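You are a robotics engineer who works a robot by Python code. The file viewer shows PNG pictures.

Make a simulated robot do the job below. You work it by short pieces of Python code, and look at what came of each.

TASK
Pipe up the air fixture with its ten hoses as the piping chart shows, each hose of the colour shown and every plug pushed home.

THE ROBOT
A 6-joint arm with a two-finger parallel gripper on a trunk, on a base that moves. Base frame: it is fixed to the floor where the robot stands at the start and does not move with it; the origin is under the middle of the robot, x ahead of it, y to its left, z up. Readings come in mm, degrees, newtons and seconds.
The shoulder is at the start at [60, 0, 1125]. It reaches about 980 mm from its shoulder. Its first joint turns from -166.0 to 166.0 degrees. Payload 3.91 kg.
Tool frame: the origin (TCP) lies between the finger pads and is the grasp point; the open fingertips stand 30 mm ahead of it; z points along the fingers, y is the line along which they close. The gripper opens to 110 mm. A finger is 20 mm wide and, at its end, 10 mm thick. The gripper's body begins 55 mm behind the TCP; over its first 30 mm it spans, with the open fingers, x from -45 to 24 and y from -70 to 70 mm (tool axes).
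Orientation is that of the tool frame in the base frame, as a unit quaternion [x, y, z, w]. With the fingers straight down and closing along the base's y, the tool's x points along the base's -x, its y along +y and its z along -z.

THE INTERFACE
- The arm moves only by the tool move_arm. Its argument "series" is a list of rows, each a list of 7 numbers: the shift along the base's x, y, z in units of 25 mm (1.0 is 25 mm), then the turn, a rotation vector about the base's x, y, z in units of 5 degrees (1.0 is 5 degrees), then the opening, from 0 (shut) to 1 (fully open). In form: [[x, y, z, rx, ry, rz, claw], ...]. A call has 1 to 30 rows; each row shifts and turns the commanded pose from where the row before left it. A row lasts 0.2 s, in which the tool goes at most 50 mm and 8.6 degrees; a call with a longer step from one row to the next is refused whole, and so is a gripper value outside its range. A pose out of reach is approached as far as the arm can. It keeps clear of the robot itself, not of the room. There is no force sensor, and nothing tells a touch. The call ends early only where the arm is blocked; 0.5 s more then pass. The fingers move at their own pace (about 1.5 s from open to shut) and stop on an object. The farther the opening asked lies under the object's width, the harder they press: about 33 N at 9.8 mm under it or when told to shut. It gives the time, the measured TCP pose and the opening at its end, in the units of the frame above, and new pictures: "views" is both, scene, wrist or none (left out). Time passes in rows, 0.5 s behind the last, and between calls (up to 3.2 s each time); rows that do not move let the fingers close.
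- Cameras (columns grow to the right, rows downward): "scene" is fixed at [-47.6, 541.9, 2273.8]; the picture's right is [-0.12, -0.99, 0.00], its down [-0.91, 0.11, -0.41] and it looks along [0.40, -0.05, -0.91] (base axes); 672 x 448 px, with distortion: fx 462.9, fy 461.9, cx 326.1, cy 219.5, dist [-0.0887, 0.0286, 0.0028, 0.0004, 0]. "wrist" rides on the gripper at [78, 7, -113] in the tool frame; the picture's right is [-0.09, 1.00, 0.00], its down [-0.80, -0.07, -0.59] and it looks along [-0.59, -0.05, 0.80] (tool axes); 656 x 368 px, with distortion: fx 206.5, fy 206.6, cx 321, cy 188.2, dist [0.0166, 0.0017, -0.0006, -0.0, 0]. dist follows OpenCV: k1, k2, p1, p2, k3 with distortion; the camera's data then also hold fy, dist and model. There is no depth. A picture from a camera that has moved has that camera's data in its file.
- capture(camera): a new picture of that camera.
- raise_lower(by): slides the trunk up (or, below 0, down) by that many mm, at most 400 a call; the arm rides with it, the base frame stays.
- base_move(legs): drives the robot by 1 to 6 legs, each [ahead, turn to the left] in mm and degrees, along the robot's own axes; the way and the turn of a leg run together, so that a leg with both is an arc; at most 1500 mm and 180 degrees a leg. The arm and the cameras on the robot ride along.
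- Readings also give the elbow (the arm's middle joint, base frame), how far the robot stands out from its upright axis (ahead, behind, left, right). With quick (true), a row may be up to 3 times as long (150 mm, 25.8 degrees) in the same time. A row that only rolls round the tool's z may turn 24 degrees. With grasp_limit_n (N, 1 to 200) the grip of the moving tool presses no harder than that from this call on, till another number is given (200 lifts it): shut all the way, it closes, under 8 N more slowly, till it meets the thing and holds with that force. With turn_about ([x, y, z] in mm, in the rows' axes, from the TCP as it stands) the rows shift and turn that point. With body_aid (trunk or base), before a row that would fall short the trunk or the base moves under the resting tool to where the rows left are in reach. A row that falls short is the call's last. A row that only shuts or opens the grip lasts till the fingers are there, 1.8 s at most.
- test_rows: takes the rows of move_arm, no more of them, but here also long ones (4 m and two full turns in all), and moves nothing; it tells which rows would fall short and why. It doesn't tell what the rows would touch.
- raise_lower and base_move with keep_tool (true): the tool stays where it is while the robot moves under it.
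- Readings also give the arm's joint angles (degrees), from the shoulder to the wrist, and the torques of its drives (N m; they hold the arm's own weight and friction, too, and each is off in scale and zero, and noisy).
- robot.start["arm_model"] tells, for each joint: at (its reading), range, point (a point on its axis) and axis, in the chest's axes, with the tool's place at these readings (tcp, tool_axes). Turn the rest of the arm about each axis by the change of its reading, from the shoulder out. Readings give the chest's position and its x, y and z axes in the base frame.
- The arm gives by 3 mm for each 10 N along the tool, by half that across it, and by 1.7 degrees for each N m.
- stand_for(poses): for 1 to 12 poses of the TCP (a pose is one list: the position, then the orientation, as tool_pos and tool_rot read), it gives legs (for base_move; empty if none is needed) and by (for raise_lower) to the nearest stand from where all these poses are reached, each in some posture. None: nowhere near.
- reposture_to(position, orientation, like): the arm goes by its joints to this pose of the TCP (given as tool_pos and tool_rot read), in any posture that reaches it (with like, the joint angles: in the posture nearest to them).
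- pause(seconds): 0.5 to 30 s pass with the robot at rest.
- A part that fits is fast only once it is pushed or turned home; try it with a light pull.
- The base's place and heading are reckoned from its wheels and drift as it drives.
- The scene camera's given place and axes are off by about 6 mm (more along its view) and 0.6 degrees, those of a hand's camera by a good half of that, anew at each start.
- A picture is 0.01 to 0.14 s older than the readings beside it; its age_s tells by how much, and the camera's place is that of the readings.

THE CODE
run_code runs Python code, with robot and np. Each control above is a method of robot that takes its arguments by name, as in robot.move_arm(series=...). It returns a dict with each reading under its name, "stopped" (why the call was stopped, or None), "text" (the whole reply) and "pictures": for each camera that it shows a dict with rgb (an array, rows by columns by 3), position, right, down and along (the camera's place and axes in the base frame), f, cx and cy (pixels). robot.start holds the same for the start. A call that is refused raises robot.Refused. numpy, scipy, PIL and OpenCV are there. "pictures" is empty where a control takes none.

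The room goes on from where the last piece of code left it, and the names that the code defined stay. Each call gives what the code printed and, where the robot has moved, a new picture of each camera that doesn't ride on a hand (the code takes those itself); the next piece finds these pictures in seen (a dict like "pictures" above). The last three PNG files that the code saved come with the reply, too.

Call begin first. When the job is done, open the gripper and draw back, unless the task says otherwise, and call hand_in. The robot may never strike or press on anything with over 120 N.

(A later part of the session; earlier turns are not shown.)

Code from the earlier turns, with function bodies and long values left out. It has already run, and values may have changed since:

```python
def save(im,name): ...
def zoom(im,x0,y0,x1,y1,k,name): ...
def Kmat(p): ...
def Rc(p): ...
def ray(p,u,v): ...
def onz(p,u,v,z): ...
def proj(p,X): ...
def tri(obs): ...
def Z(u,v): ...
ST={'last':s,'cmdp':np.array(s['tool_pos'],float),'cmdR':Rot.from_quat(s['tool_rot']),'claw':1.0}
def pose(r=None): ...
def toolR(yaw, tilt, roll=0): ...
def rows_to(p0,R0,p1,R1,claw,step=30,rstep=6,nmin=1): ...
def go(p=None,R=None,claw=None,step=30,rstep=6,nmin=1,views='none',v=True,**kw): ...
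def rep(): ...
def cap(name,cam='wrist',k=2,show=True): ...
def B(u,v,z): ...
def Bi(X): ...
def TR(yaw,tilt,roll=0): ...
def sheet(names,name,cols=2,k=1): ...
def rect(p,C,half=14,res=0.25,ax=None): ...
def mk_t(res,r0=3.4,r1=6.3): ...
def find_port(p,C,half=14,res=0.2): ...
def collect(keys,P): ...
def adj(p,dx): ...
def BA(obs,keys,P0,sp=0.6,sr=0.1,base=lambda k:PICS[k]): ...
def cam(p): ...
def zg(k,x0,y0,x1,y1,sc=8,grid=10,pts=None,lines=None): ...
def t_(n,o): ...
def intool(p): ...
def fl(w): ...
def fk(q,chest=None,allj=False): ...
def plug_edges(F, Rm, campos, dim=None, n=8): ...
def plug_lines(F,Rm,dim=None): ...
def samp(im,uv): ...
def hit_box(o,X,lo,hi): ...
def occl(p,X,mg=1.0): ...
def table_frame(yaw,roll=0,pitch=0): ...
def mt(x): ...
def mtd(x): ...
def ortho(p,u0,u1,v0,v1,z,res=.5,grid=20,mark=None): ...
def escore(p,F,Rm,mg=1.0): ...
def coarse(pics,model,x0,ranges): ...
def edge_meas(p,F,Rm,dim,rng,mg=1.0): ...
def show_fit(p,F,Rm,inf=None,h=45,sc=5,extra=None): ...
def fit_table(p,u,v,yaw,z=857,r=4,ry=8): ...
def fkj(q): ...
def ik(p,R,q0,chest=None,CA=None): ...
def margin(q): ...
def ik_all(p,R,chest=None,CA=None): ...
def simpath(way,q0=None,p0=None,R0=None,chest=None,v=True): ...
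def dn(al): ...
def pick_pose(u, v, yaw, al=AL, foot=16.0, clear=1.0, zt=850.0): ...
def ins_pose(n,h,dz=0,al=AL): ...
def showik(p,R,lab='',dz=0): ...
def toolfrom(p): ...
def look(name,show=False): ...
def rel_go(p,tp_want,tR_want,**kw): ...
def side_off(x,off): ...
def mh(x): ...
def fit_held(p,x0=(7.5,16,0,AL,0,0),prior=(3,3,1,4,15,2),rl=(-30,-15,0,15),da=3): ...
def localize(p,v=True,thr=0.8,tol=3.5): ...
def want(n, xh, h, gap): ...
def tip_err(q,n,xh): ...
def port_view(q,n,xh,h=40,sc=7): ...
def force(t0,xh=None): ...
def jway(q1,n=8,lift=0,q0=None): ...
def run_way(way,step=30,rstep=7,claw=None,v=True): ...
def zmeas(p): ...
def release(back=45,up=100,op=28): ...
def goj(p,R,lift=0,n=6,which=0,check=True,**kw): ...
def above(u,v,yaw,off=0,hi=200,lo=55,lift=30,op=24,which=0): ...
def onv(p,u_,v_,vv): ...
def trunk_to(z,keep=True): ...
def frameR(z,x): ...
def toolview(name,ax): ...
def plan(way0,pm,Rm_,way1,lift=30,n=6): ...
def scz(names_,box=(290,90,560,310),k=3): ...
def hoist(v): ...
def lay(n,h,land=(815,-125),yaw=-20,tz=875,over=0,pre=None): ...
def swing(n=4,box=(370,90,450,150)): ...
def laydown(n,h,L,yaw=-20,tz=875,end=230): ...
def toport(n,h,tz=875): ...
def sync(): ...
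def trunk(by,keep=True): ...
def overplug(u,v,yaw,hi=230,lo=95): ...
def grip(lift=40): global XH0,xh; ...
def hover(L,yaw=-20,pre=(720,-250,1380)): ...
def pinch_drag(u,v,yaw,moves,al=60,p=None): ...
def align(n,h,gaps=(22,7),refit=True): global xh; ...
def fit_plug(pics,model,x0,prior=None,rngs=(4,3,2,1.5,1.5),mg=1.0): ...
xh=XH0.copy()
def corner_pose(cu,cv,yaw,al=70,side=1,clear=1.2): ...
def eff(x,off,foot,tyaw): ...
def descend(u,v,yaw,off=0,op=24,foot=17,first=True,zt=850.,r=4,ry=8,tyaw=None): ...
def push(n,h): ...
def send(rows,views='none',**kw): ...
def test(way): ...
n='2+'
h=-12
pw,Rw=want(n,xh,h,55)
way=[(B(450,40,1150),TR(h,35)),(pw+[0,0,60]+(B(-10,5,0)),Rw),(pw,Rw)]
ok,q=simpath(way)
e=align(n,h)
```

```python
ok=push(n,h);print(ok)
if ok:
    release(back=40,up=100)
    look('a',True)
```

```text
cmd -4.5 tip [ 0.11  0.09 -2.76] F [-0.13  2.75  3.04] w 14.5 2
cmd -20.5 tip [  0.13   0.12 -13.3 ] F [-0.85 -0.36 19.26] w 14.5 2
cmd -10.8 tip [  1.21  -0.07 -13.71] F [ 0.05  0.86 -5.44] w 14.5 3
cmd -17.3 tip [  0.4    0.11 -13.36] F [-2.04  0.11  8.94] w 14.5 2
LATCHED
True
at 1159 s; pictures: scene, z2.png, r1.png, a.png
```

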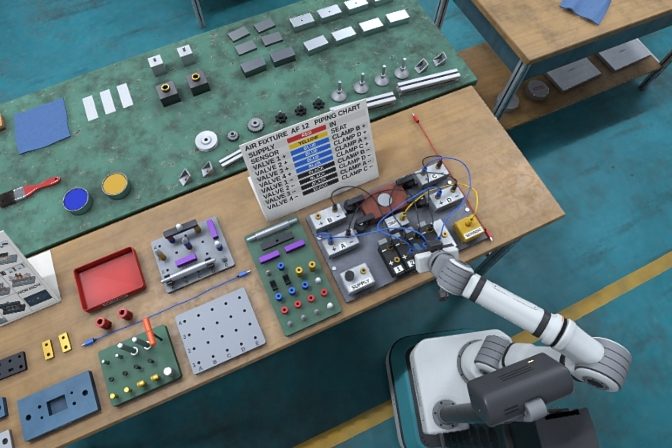

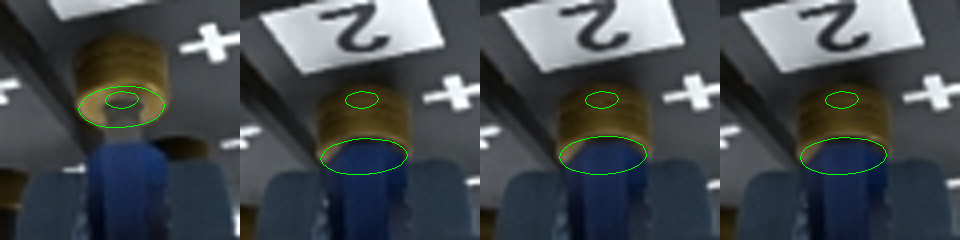

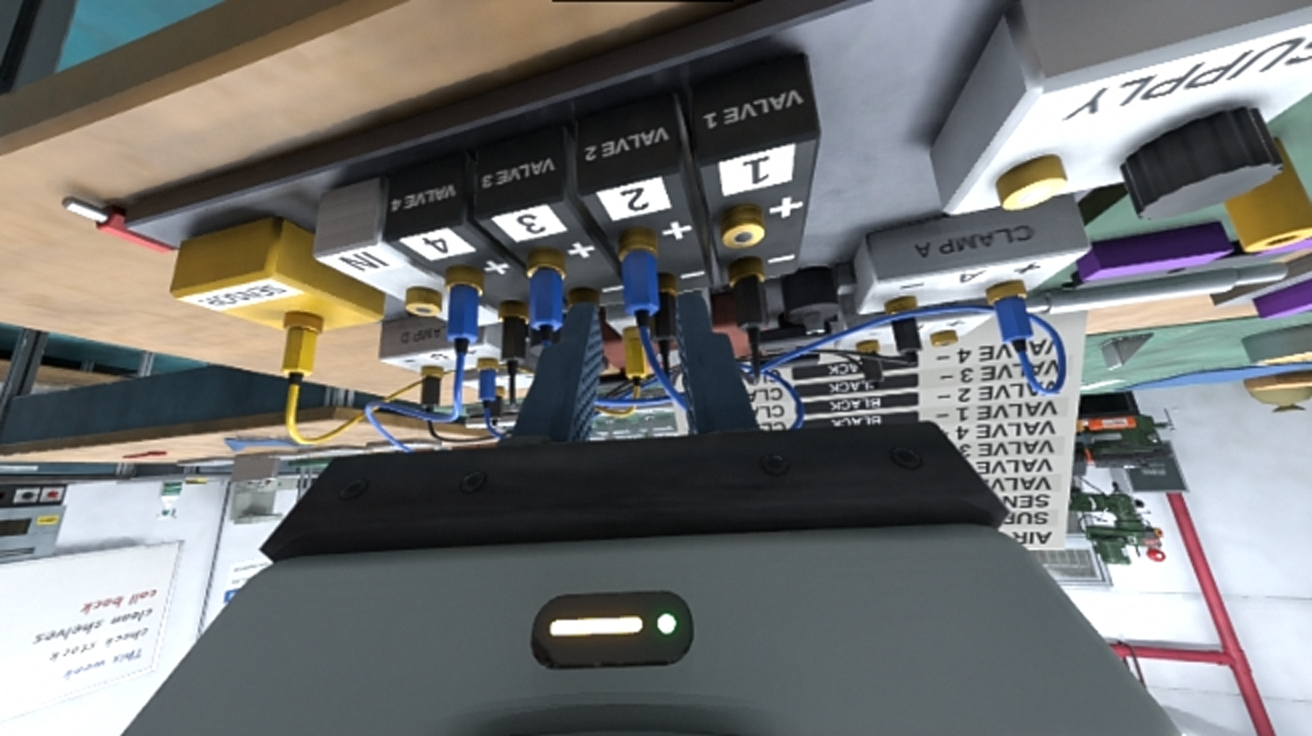

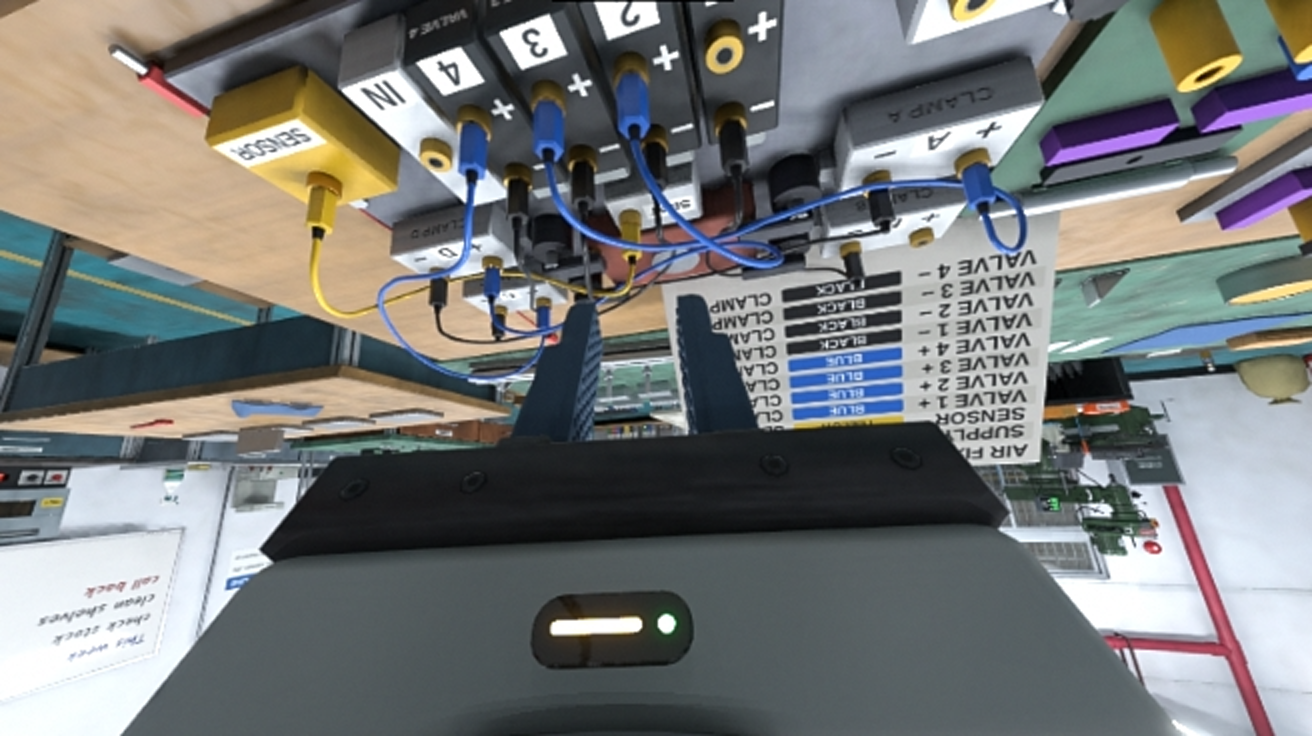

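```python
for hh in (15,10,5,0,-10):
    showik(*want('IN',xh,hh,-20),'IN %d'%hh,0)
for hh in (20,10,0,-10):
    showik(*want('SUPPLY',xh,hh,-20),'SUP %d'%hh,0)
go(B(450,60,1110),TR(-10,30),v=False)
trunk_to(1125,False)
print(Bi(ST['cmdp']))
goj(B(780,-220,1150),TR(-10,5),v=False)
overplug(938,-214,0,hi=200,lo=90)
```

```text
IN 15 [([-2, -16, 136, 41, 30, -61], 11), ([-2, -16, 136, -139, -30, 119], 11)]
IN 10 [([-4, -16, 136, 35, 27, -50], 10), ([-4, -16, 136, -145, -27, 130], 10)]
IN 5 [([-7, -17, 137, 26, 23, -36], 10), ([-7, -17, 137, -154, -23, 144], 9)]
IN 0 [([-10, -18, 137, 14, 21, -18], 9), ([-10, -18, 137, -166, -21, 162], -2)]
IN -10 [([-16, -18, 137, -15, 21, 21], 9), ([-16, -18, 137, 165, -21, -159], 0)]
SUP 20 [([-56, -6, 127, -31, 23, 43], 20), ([-56, -6, 127, 149, -23, -137], 14)]
SUP 10 [([-60, -4, 125, -43, 31, 64], 21), ([-60, -4, 125, 137, -31, -116], 21)]
SUP 0 [([-63, -2, 123, -47, 39, 78], 24), ([-63, -2, 123, 133, -39, -102], 24)]
SUP -10 [([-66, 1, 120, -48, 47, 88], 27), ([-66, 1, 120, 132, -47, -92], 27)]
t 1164.0 p [ 411.5  192.9 1378.4] err [0. 0. 0.] rerr [0. 0. 0.] w 28.3 q [-35.8, -14.5, 0.0, 104.8, -15.4, 63.4, 31.9] chest [0.3, -0.4, 1122.0]
[ 450.55   59.52 1378.4 ]
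[[528.0, 43.0, 1380.0], [604.0, 13.0, 1365.0], [672.0, -31.0, 1332.0], [727.0, -87.0, 1283.0], [765.0, -152.0, 1222.0], [780.0, -220.0, 1150.0]]
 [([-2, 74, 51, 65, 13, 106], 43), ([-2, 74, 51, -115, -13, -74], 43)]
[[811.0, -210.0, 1132.0], [840.0, -202.0, 1116.0], [864.0, -197.0, 1104.0], [884.0, -197.0, 1094.0], [898.0, -202.0, 1086.0], [906.0, -214.0, 1078.0]]
t 1176.6 p [929.2  68.6 969.9] err [ 0.61 -1.29  1.88] rerr [ 0.11 -0.57  0.07] w 23.3 q [-1.7, 65.3, 0.0, 55.3, 51.3, 15.7, 119.4] chest [0.6, -0.4, 1122.0]
at 1177 s; pictures: scene, z.png
```

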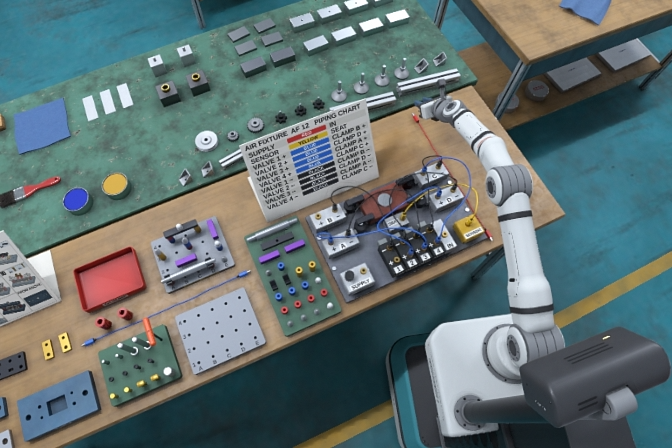

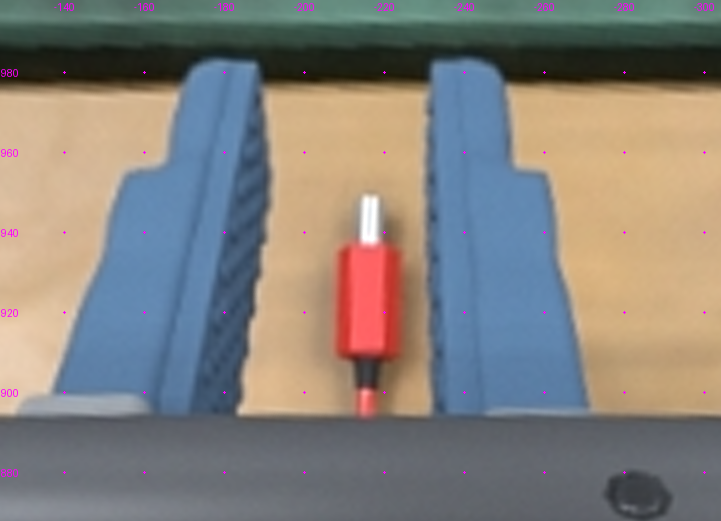

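```python
pp,pR=pick_pose(936.5,-216,0);go(pp+[0,0,52],pR,step=10,v=False)
x,f=descend(936.5,-216,-1)
```

```text
fit [ 935.93 -213.8   857.     -1.04] 76 70
fit [ 936.51 -213.79  857.     -0.44] 75 69
fit [ 936.69 -213.81  857.     -1.29] 71 60
left to go [ 0.37  0.95 -2.17]
touch F [-1.55 -1.38  3.98] over bench 0.5
at 1181 s; pictures: scene, z.png
```

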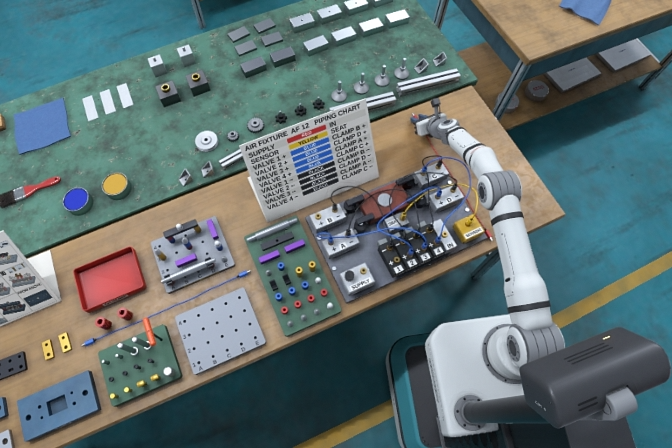

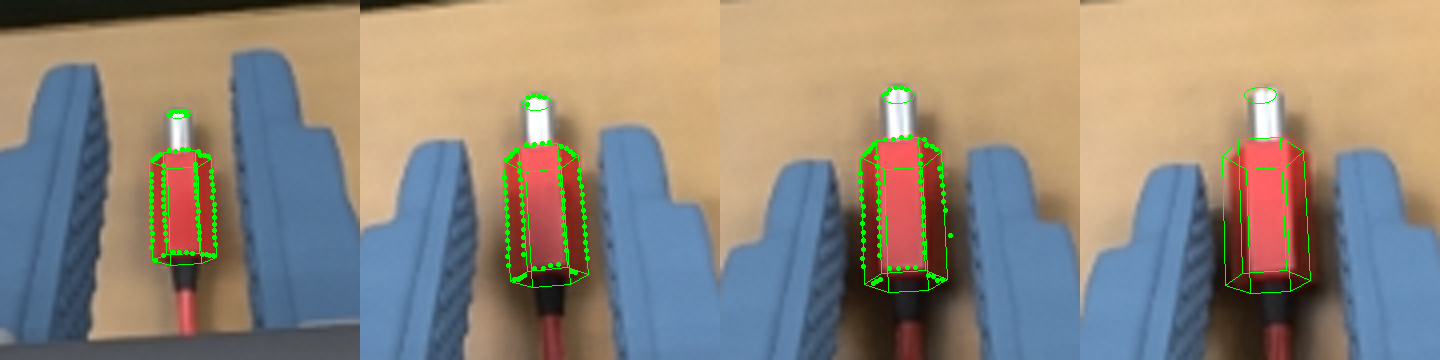

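```python
grip();sync();print(xh)
way=[(B(890,-270,960),TR(180,-40)),(B(850,-390,1070),TR(180,-30)),(B(770,-410,1210),TR(205,-15)),(B(690,-400,1310),TR(260,10)),(B(660,-390,1375),TR(310,28))]
ok,q=simpath(way);test(way);assert ok
run_way(way[:2],step=10,rstep=3);cap('sc1','scene',show=False)
run_way(way[2:3],step=8,rstep=3);cap('sc2','scene',show=False);scz(['sc1','sc2'],(380,70,580,270),4)
```

```text
width 14.1
held [ 7.04 16.07 -0.3  39.99 30.83  0.32] 46 40 sd [0.24 0.14 0.14 0.28 1.18 0.47] tip [13.92 -0.37 47.68]
[ 7.04 16.07 -0.3  39.99 30.83  0.32]
  q [  2  70   0  43  25  31 143] margin 29 err 0.0 jump 20 min|q6| 18
  q [ 11  78   0   5  14  70 150] margin 3 err 20.9 jump 17 min|q6| 35
  q [ 14  67   0   5  12  98 126] margin 3 err 58.7 jump 4 min|q6| 73
  q [ 11  59   0   5  -9 111  68] margin 3 err 62.4 jump 4 min|q6| 99
  q [ 11  37   0  37 -10  80  21] margin 3 err 45.6 jump 10 min|q6| 80
would fall short: row 3, 4, 5, 6, 7, 8, 9 (row 3: the arm is stretched; short by 49.0 mm and 3.0 degrees; another posture of the arm reaches the last pose; with body_aid the robot looks for a place from which the rows are in reach)
Traceback (most recent call last):
  File "code119", line 3, in <module>
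    ok,q=simpath(way);test(way);assert ok
                                       ^^
AssertionError
at 1183 s; pictures: scene, z2.png
```

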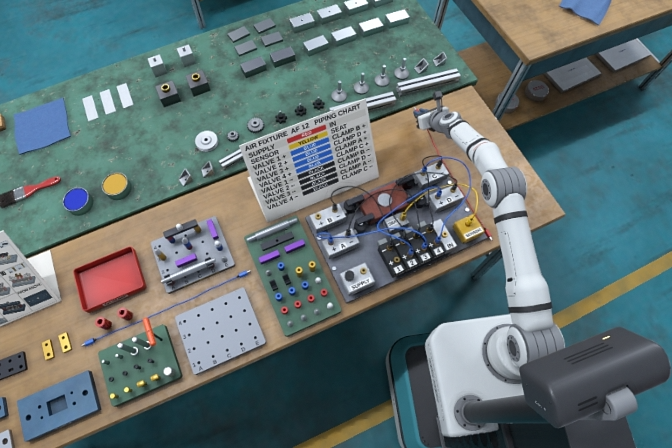

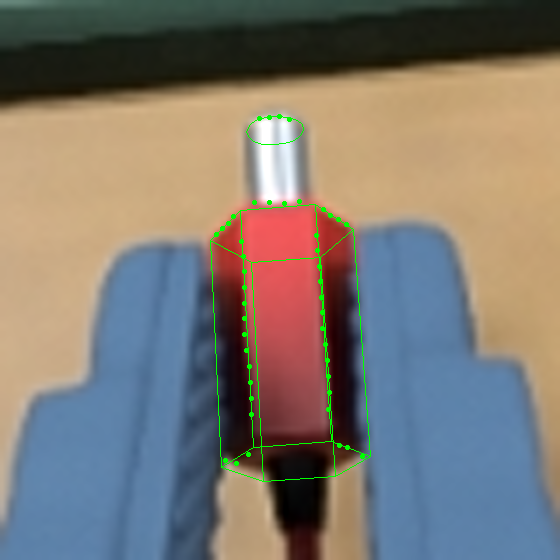

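```python
way=[(B(895,-260,970),TR(180,-48)),(B(830,-370,1070),TR(180,-45)),(B(730,-390,1200),TR(190,-35)),(B(630,-370,1270),TR(230,-10)),(B(600,-360,1320),TR(290,15)),(B(610,-360,1375),TR(325,30))]
ok,q=simpath(way);test(way)
```

```text
q [  2  66   0  52  43  21 125] margin 47 err 0.0 jump 8 min|q6| 15
  q [ 12  58   0  52  37  35 127] margin 45 err 0.0 jump 2 min|q6| 22
  q [ 18  45   0  53  28  59 125] margin 46 err 0.0 jump 3 min|q6| 38
  q [17 44  0 38 10 97 97] margin 18 err 0.0 jump 4 min|q6| 63
  q [ 11  30   0  55 -10  84  41] margin 18 err 0.0 jump 4 min|q6| 84
  q [14 22  0 63 -2 65  4] margin 34 err 0.0 jump 5 min|q6| 65
every row is in reach
at 1183 s; pictures: scene
```

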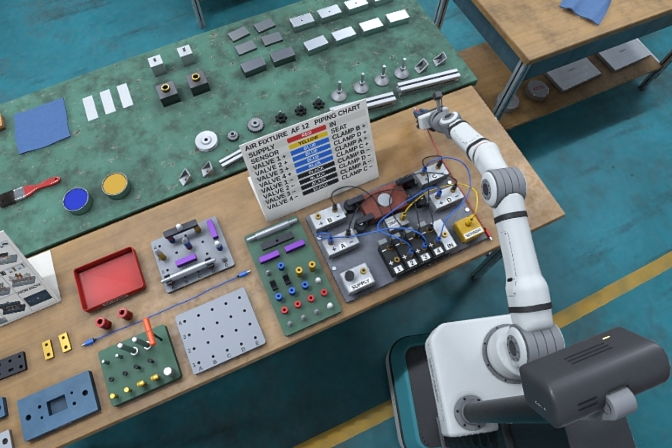

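```python
run_way(way[:2],step=10,rstep=3);cap('sc1','scene',show=False)
run_way(way[2:3],step=8,rstep=3);cap('sc2','scene',show=False);scz(['sc1','sc2'],(380,70,580,270),4)
```

```text
t 1188.6 p [ 903.2 -100.8 1070.7] err [0.19 1.07 0.7 ] rerr [ 0.27  0.32 -0.03] w 14.1 q [11.5, 57.7, 0.0, 51.9, 36.8, 35.2, 127.3] chest [0.6, -0.5, 1122.0]
t 1193.3 p [ 813.3 -147.8 1199.7] err [-0.43  3.36 -0.3 ] rerr [ 0.21  0.08 -0.23] w 14.1 q [17.3, 44.5, 0.0, 53.5, 28.4, 58.9, 125.5] chest [0.5, -0.5, 1122.0]
at 1193 s; pictures: scene, z.png
```

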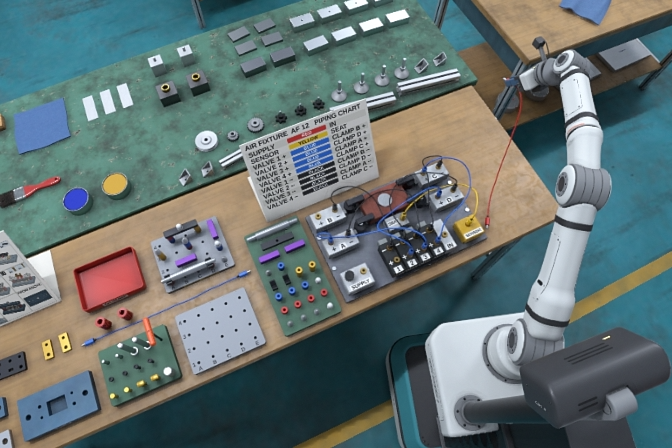

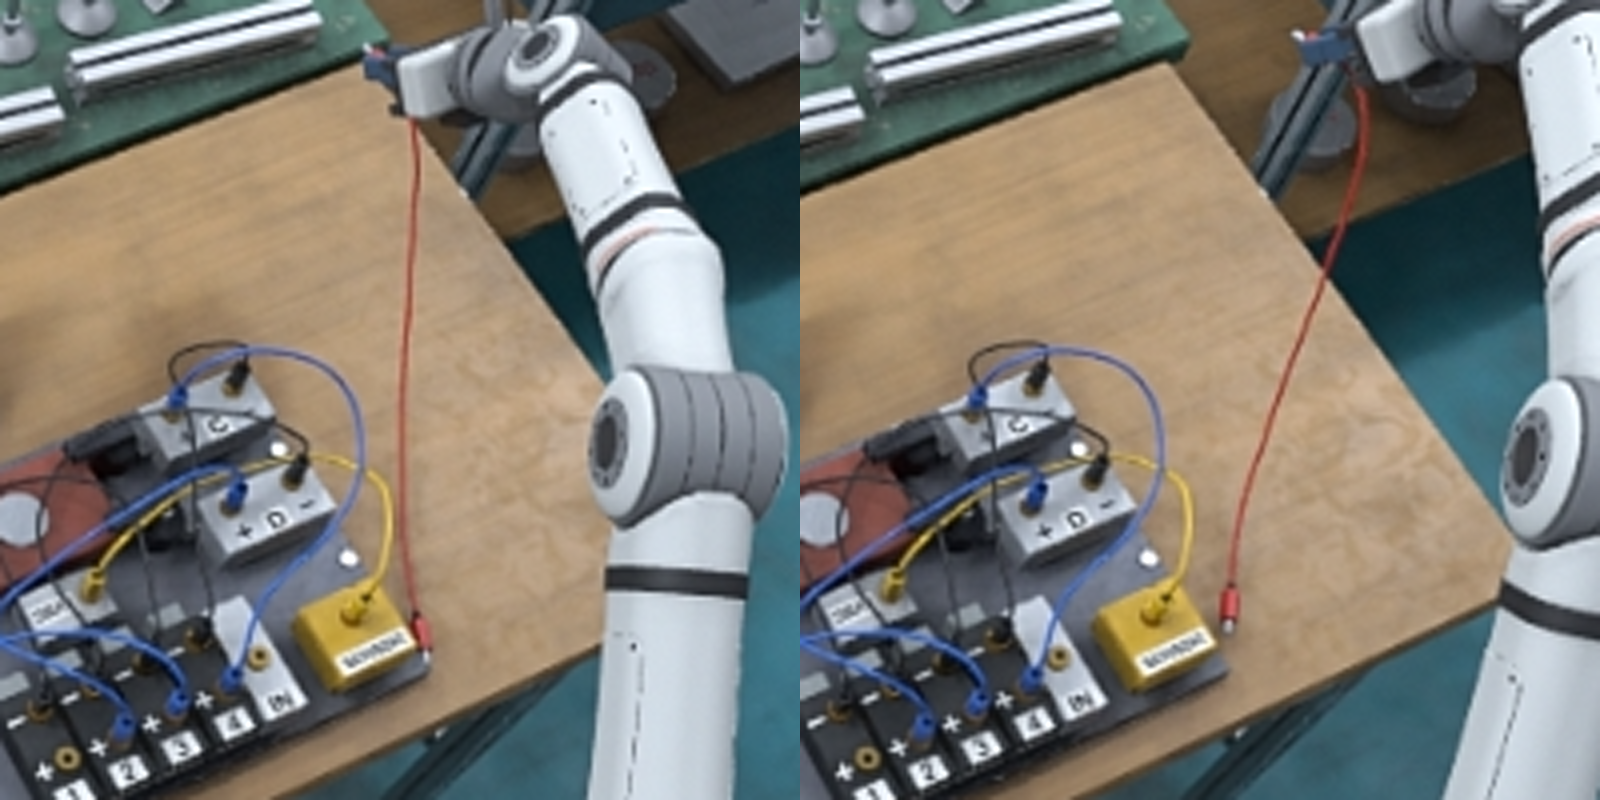

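```python
way=[(B(690,-400,1290),TR(185,-35)),(B(630,-375,1300),TR(225,-18)),(B(590,-355,1325),TR(285,12)),(B(600,-355,1375),TR(325,30))]
ok,q=simpath(way);test(way);assert ok
run_way(way[:1],step=6,rstep=3);cap('sc1','scene',show=False)
run_way(way[1:],step=6,rstep=3);cap('sc2','scene',show=False);scz(['sc1','sc2'],(400,40,600,260),4)
```

```text
q [ 20  38   0  50  25  66 133] margin 39 err 0.0 jump 2 min|q6| 61
  q [ 20  45   0  33  18  99 101] margin 16 err 0.0 jump 3 min|q6| 69
  q [12 30  0 53 -9 88 45] margin 14 err 0.0 jump 4 min|q6| 88
  q [14 20  0 66 -2 65  4] margin 30 err 0.0 jump 5 min|q6| 65
every row is in reach
t 1198.2 p [ 776.9 -171.8 1291.5] err [-1.72  0.98  1.5 ] rerr [ 0.31 -0.22 -0.  ] w 14.1 q [19.6, 38.1, 0.0, 51.0, 25.3, 65.8, 132.4] chest [0.5, -0.4, 1122.0]
t 1209.7 p [ 678.2 -154.  1376.3] err [-1.03  3.08  1.3 ] rerr [-0.01 -0.04 -0.34] w 14.1 q [13.2, 19.4, 0.0, 66.1, -2.6, 64.6, 5.0] chest [0.4, -0.5, 1122.0]
at 1210 s; pictures: scene, z.png
```

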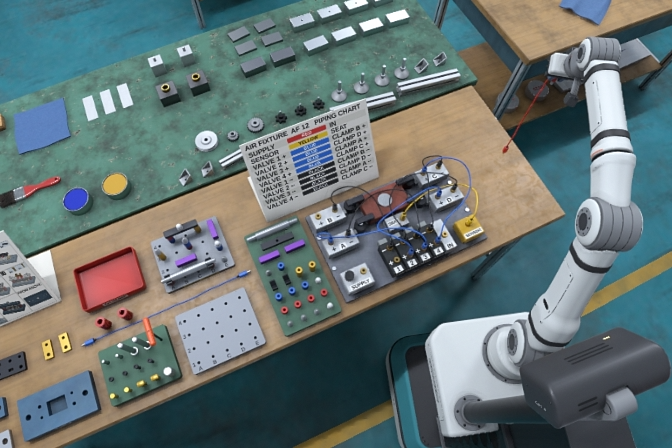

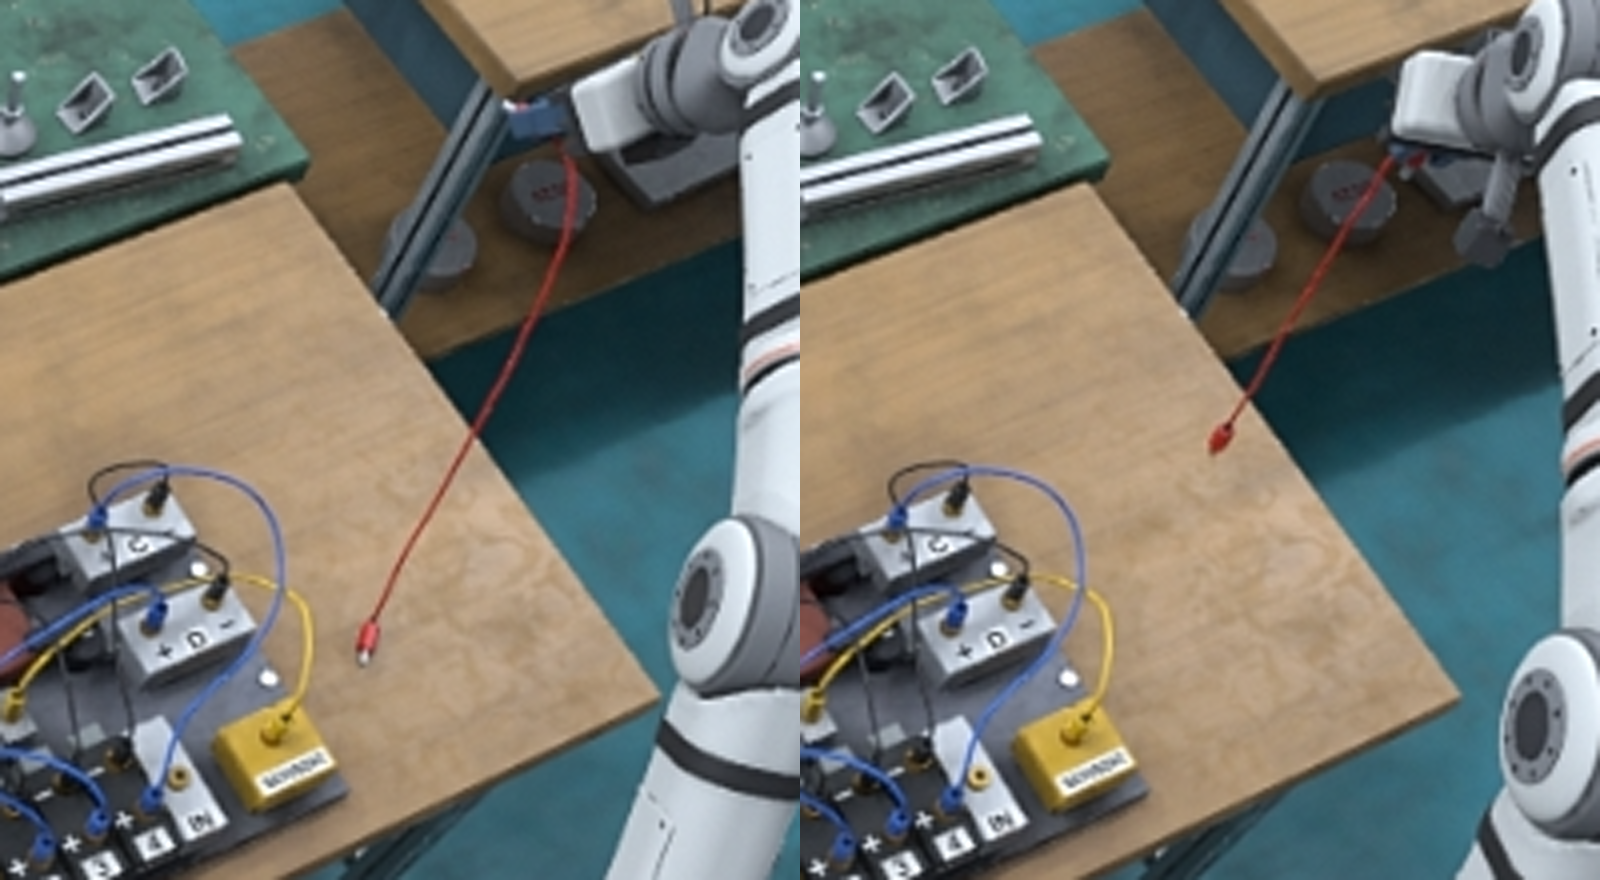

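```python
trunk_to(1180)
way=[(B(685,-340,1358),TR(-10,30))]
ok,q=simpath(way);assert ok
run_way(way,step=5,rstep=2);robot.pause(seconds=25);save(swing(4,(450,90,540,170)),'z1.png')
```

```text
t 1212.5 p [ 678.5 -154.4 1376. ] err [0. 0. 0.] rerr [0. 0. 0.] w 14.1 q [13.2, 18.5, 0.0, 75.9, -2.9, 55.7, 5.6] chest [0.8, -0.1, 1177.7]
  q [ 12  31   0  60  11  61 -23] margin 54 err 0.0 jump 5 min|q6| 56
t 1216.5 p [ 756.7 -115.9 1357.2] err [ 0.98  1.19 -0.8 ] rerr [0.19 0.27 0.07] w 14.1 q [12.3, 31.0, 0.0, 59.5, 11.1, 61.7, -22.7] chest [0.8, -0.1, 1177.7]
at 1244 s; pictures: scene, z1.png
```

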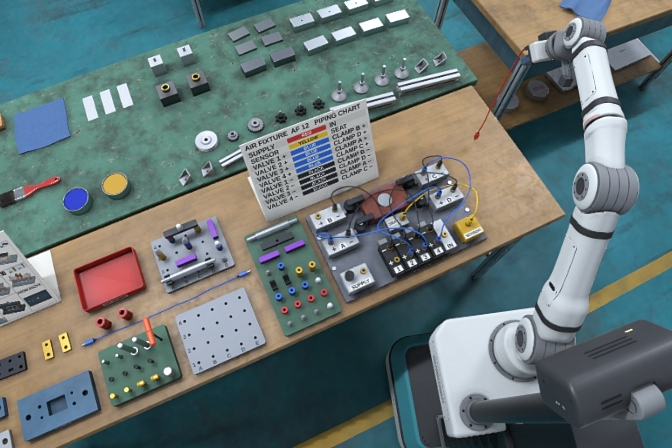

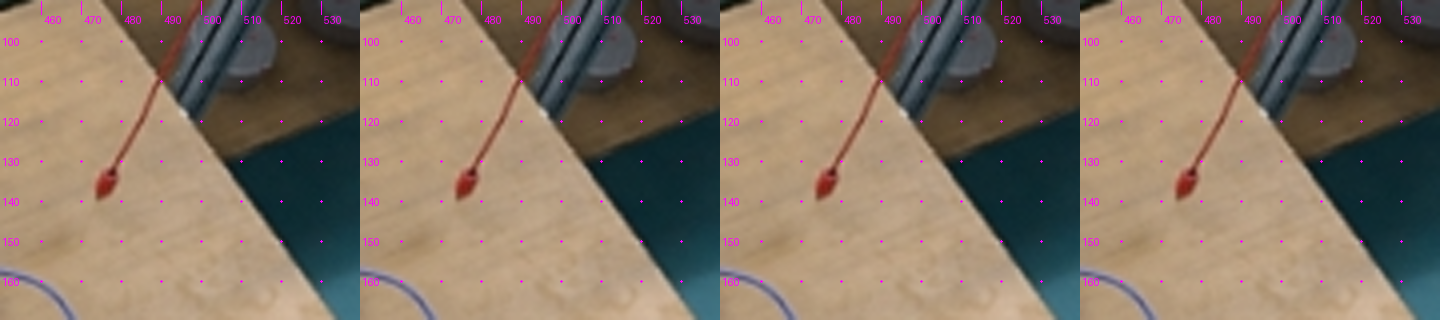

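```python
L=np.array([685,-340.]);dv=np.array([-1,0.02])
prof=[(0,1326,30),(25,1308,30),(60,1292,30),(115,1265,30),(175,1228,28),(230,1185,25)]
way=[(B(*(L+dv*a),z),TR(-10,t)) for a,z,t in prof]
ok,q=simpath(way);test(way);assert ok
run_way(way[:3],step=4,rstep=4,v=False);cap('sc1','scene',show=False);run_way(way[3:],step=8,rstep=4,v=False)
cap('sc2','scene',show=False);scz(['sc1','sc2'],(400,60,600,260),4);look('l1',True)
```

```text
q [ 12  30   0  65  12  56 -24] margin 56 err 0.0 jump 3 min|q6| 56
  q [ 14  27   0  74  13  52 -27] margin 61 err 0.0 jump 4 min|q6| 52
  q [ 15  23   0  83  15  48 -31] margin 64 err 0.0 jump 5 min|q6| 48
  q [ 19  17   0  95  19  42 -38] margin 52 err 0.0 jump 4 min|q6| 42
  q [ 23  13   0 107  23  38 -45] margin 40 err 0.0 jump 4 min|q6| 38
  q [ 27  11   0 116  25  35 -52] margin 31 err 0.0 jump 3 min|q6| 35
every row is in reach
at 1255 s; pictures: scene, z.png, l1.png
```

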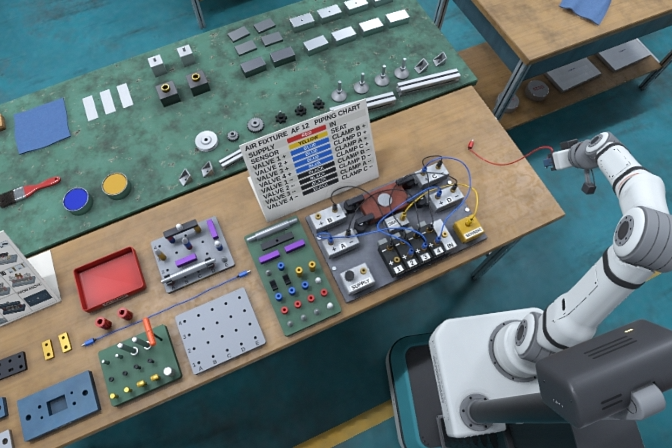

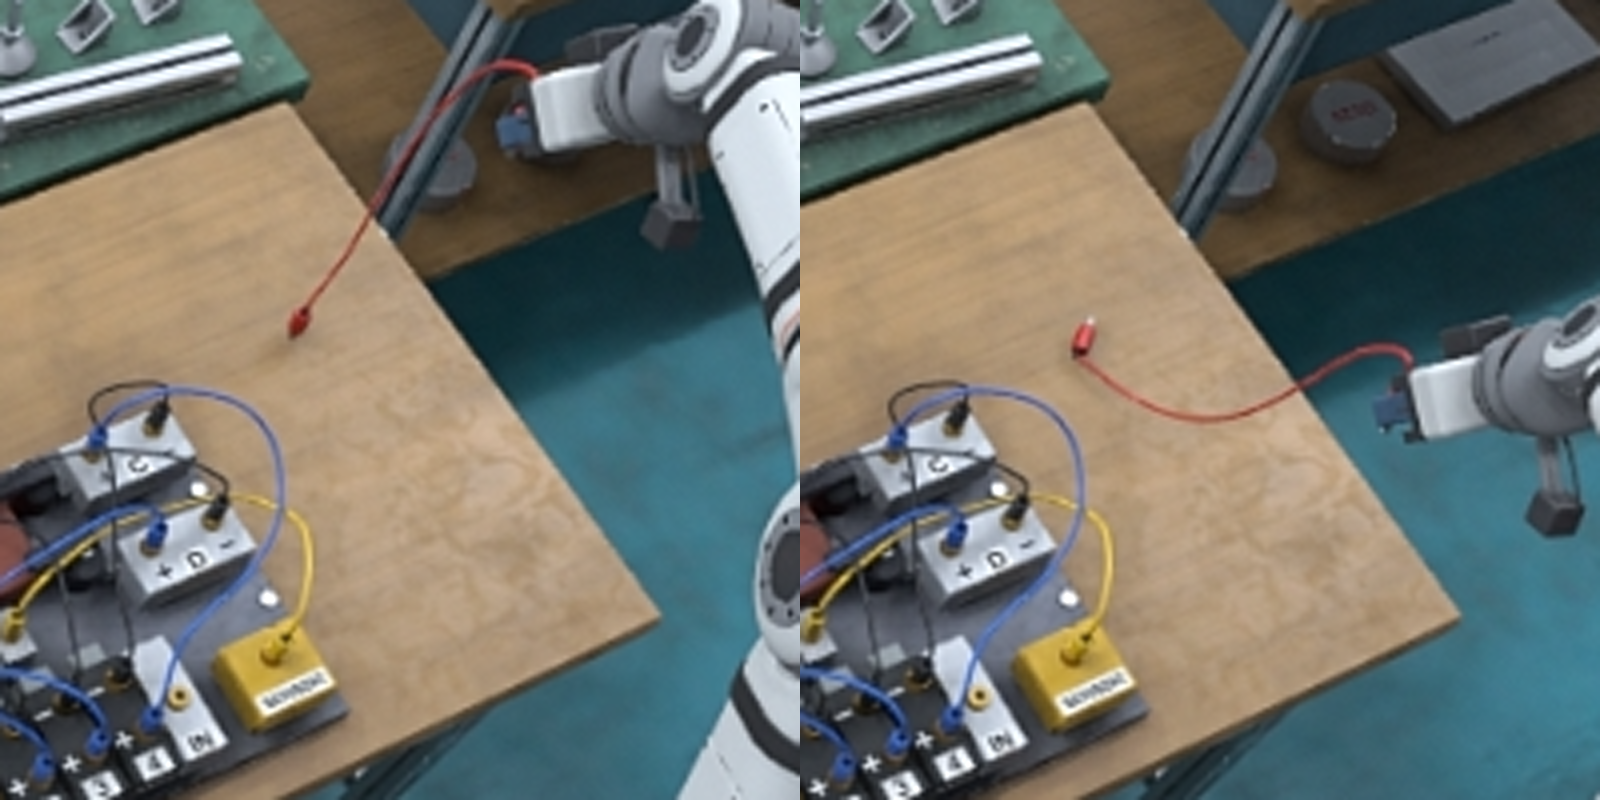

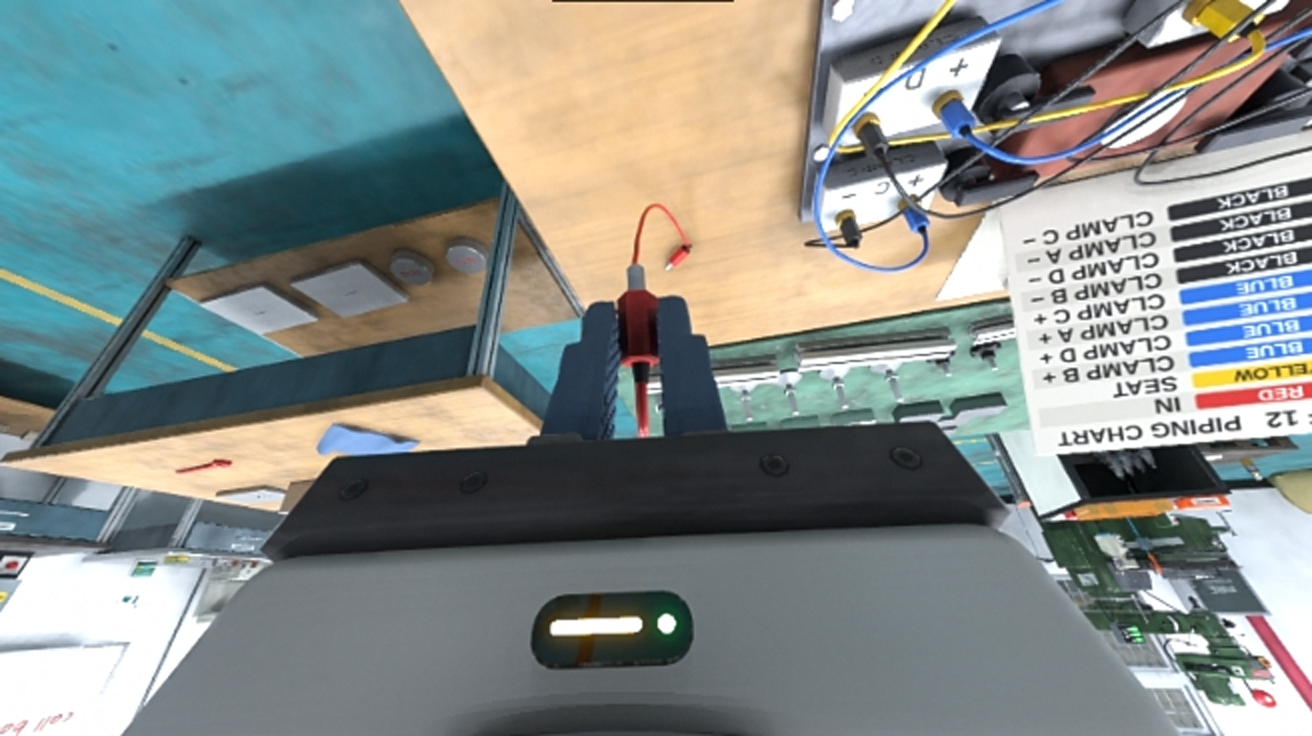

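```python
way=[(B(385,-345,1185),TR(-10,18))]
ok,q=simpath(way);test(way);assert ok
run_way(way,step=6,rstep=3,v=False);cap('sc1','scene',show=False)
way=[(B(435,-230,1160),TR(-10,22)),(B(450,-150,1140),TR(-5,28))]
ok,q=simpath(way);assert ok
run_way(way,step=10,rstep=3,v=False)
trunk_to(850)
cap('sc2','scene',show=False);scz(['sc1','sc2'],(400,60,600,260),4);look('l1',True)
n='IN';h=8
pw,Rw=want(n,xh,h,55);way=[(pw+[0,0,85],Rw),(pw,Rw)];simpath(way+[want(n,xh,h,-22)]);test(way+[want(n,xh,h,-22)])
```

```text
q [ 32   8   0 119  18  41 -52] margin 28 err 0.0 jump 2 min|q6| 37
every row is in reach
  q [ 16   4   0 129  18  28 -38] margin 18 err 0.0 jump 3 min|q6| 28
  q [  5   2   0 137  31  16 -45] margin 10 err 0.0 jump 4 min|q6| 16
t 1267.9 p [ 473.4   -5.1 1142. ] err [0. 0. 0.] rerr [0. 0. 0.] w 14.1 q [4.7, -11.7, 0.0, 96.8, 8.6, 68.6, -18.7] chest [-0.4, -0.4, 855.0]
  q [ -6 -21   0 115  17  49 -27] margin 32 err 0.0 jump 4 min|q6| 49
  q [ -6 -20   0 128  22  37 -33] margin 19 err 0.0 jump 3 min|q6| 37
  q [ -6 -16   0 137  32  25 -45] margin 10 err 0.0 jump 5 min|q6| 25
every row is in reach
at 1268 s; pictures: scene, z.png, l1.png
```

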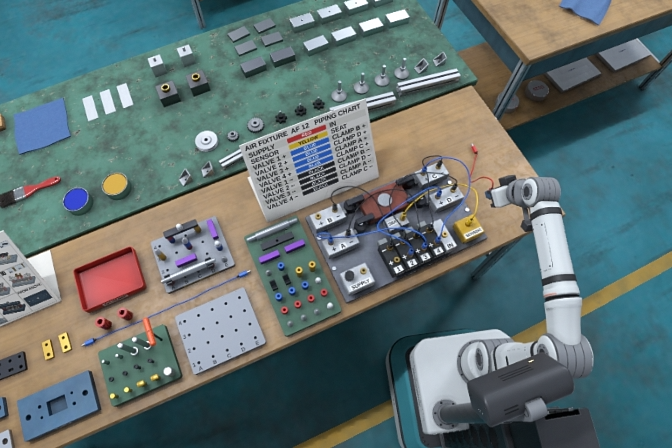

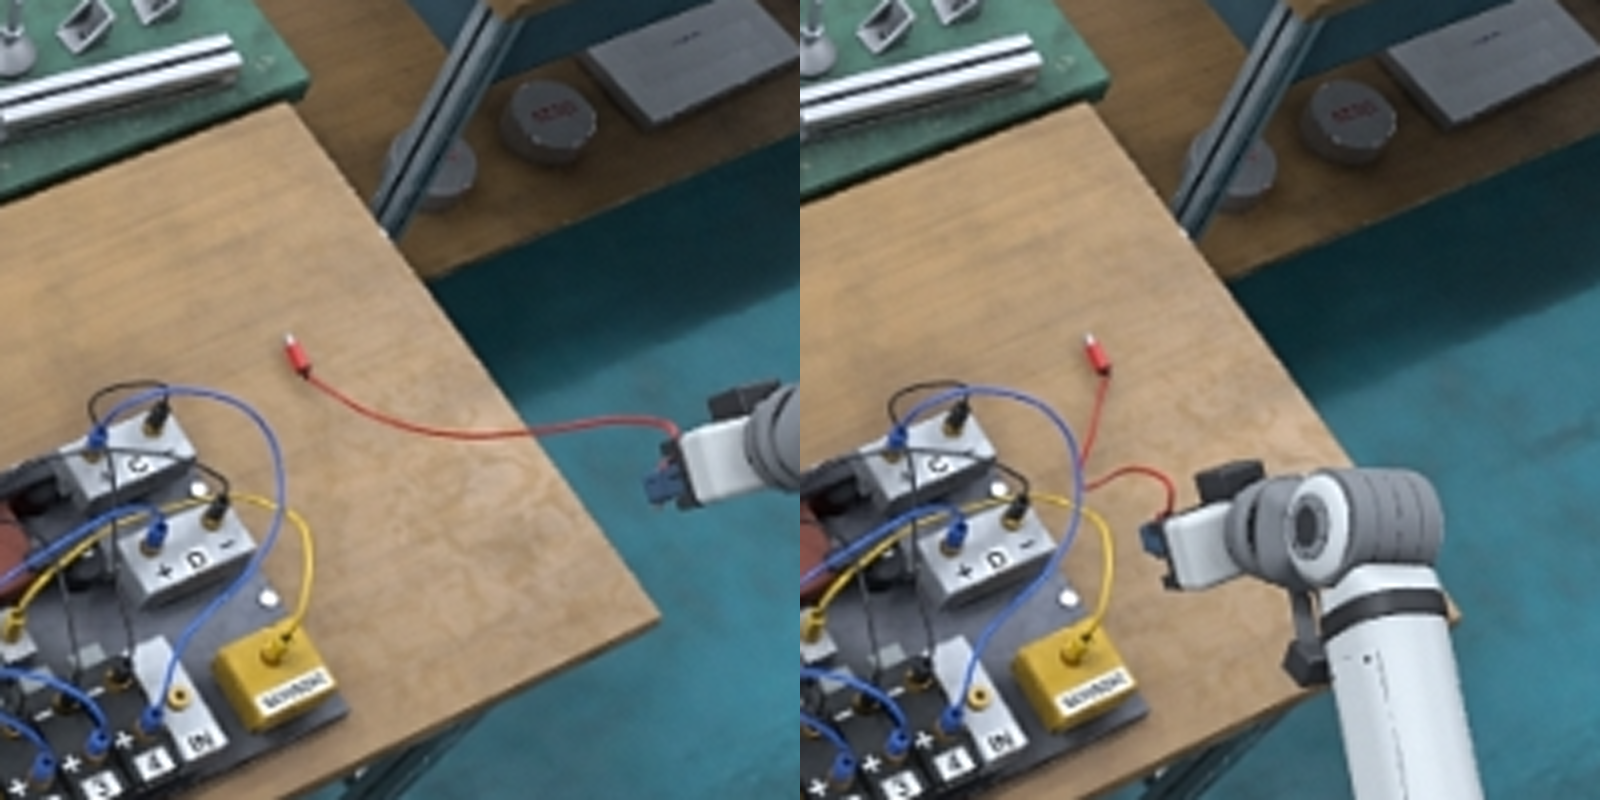

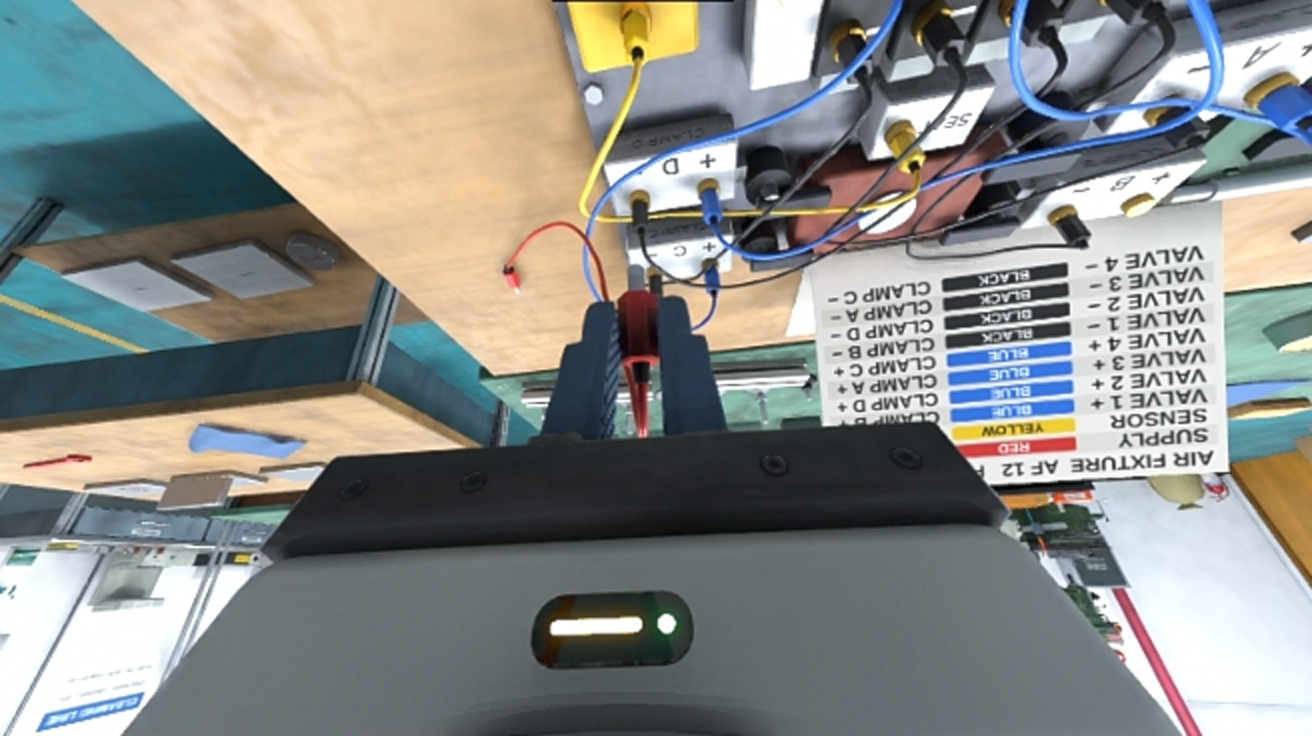

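```python
way=[(pw+[0,0,85]+B(-10,-15,0),Rw),(pw+B(-14,-8,0),Rw),(pw,Rw)];ok,q=simpath(way);test(way);assert ok
run_way(way,step=8,rstep=3)
look('a',True)
```

```text
q [ -2 -22   0 116  20  51 -31] margin 31 err 0.0 jump 5 min|q6| 51
  q [ -3 -22   0 129  24  38 -36] margin 18 err 0.0 jump 3 min|q6| 38
  q [ -6 -20   0 128  22  37 -33] margin 19 err 0.0 jump 2 min|q6| 37
every row is in reach
t 1273.6 p [ 438.4   82.7 1012.2] err [ 0.93  0.29 -0.98] rerr [-0.01  0.11  0.31] w 14.1 q [-5.4, -20.4, 0.0, 127.5, 21.9, 36.9, -33.6] chest [-0.4, -0.4, 855.1]
at 1274 s; pictures: scene, a.png
```

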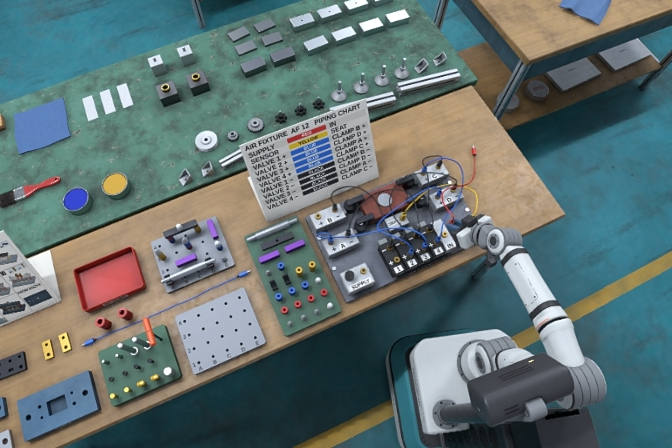

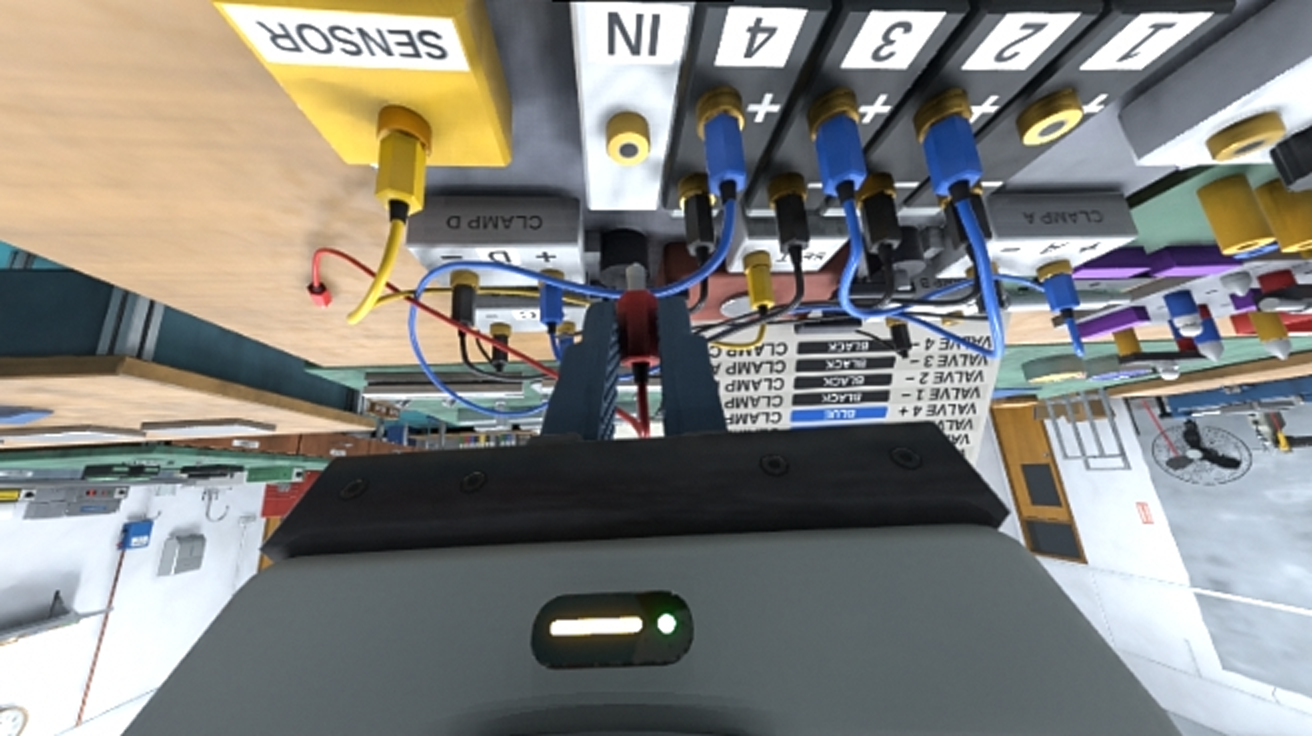

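```python
e=align(n,h);print(e);look('a',True)
```

```text
width 14.1
held [ 7.   16.57  0.08 40.06 30.44  0.05] 43 32 tip [14.23  0.07 48.08]
tip change [0.31 0.44 0.4 ]
gap 22 tip [-0.41  0.36 21.58] ['SUPPLY']
gap 7 tip [-1.64  0.43  7.23] ['IN']
again tip [0.76 0.64 6.23] ['IN']
again tip [1.05 0.33 4.98] ['IN']
[1.05 0.33 4.98]
at 1277 s; pictures: scene, z1.png, a.png
```

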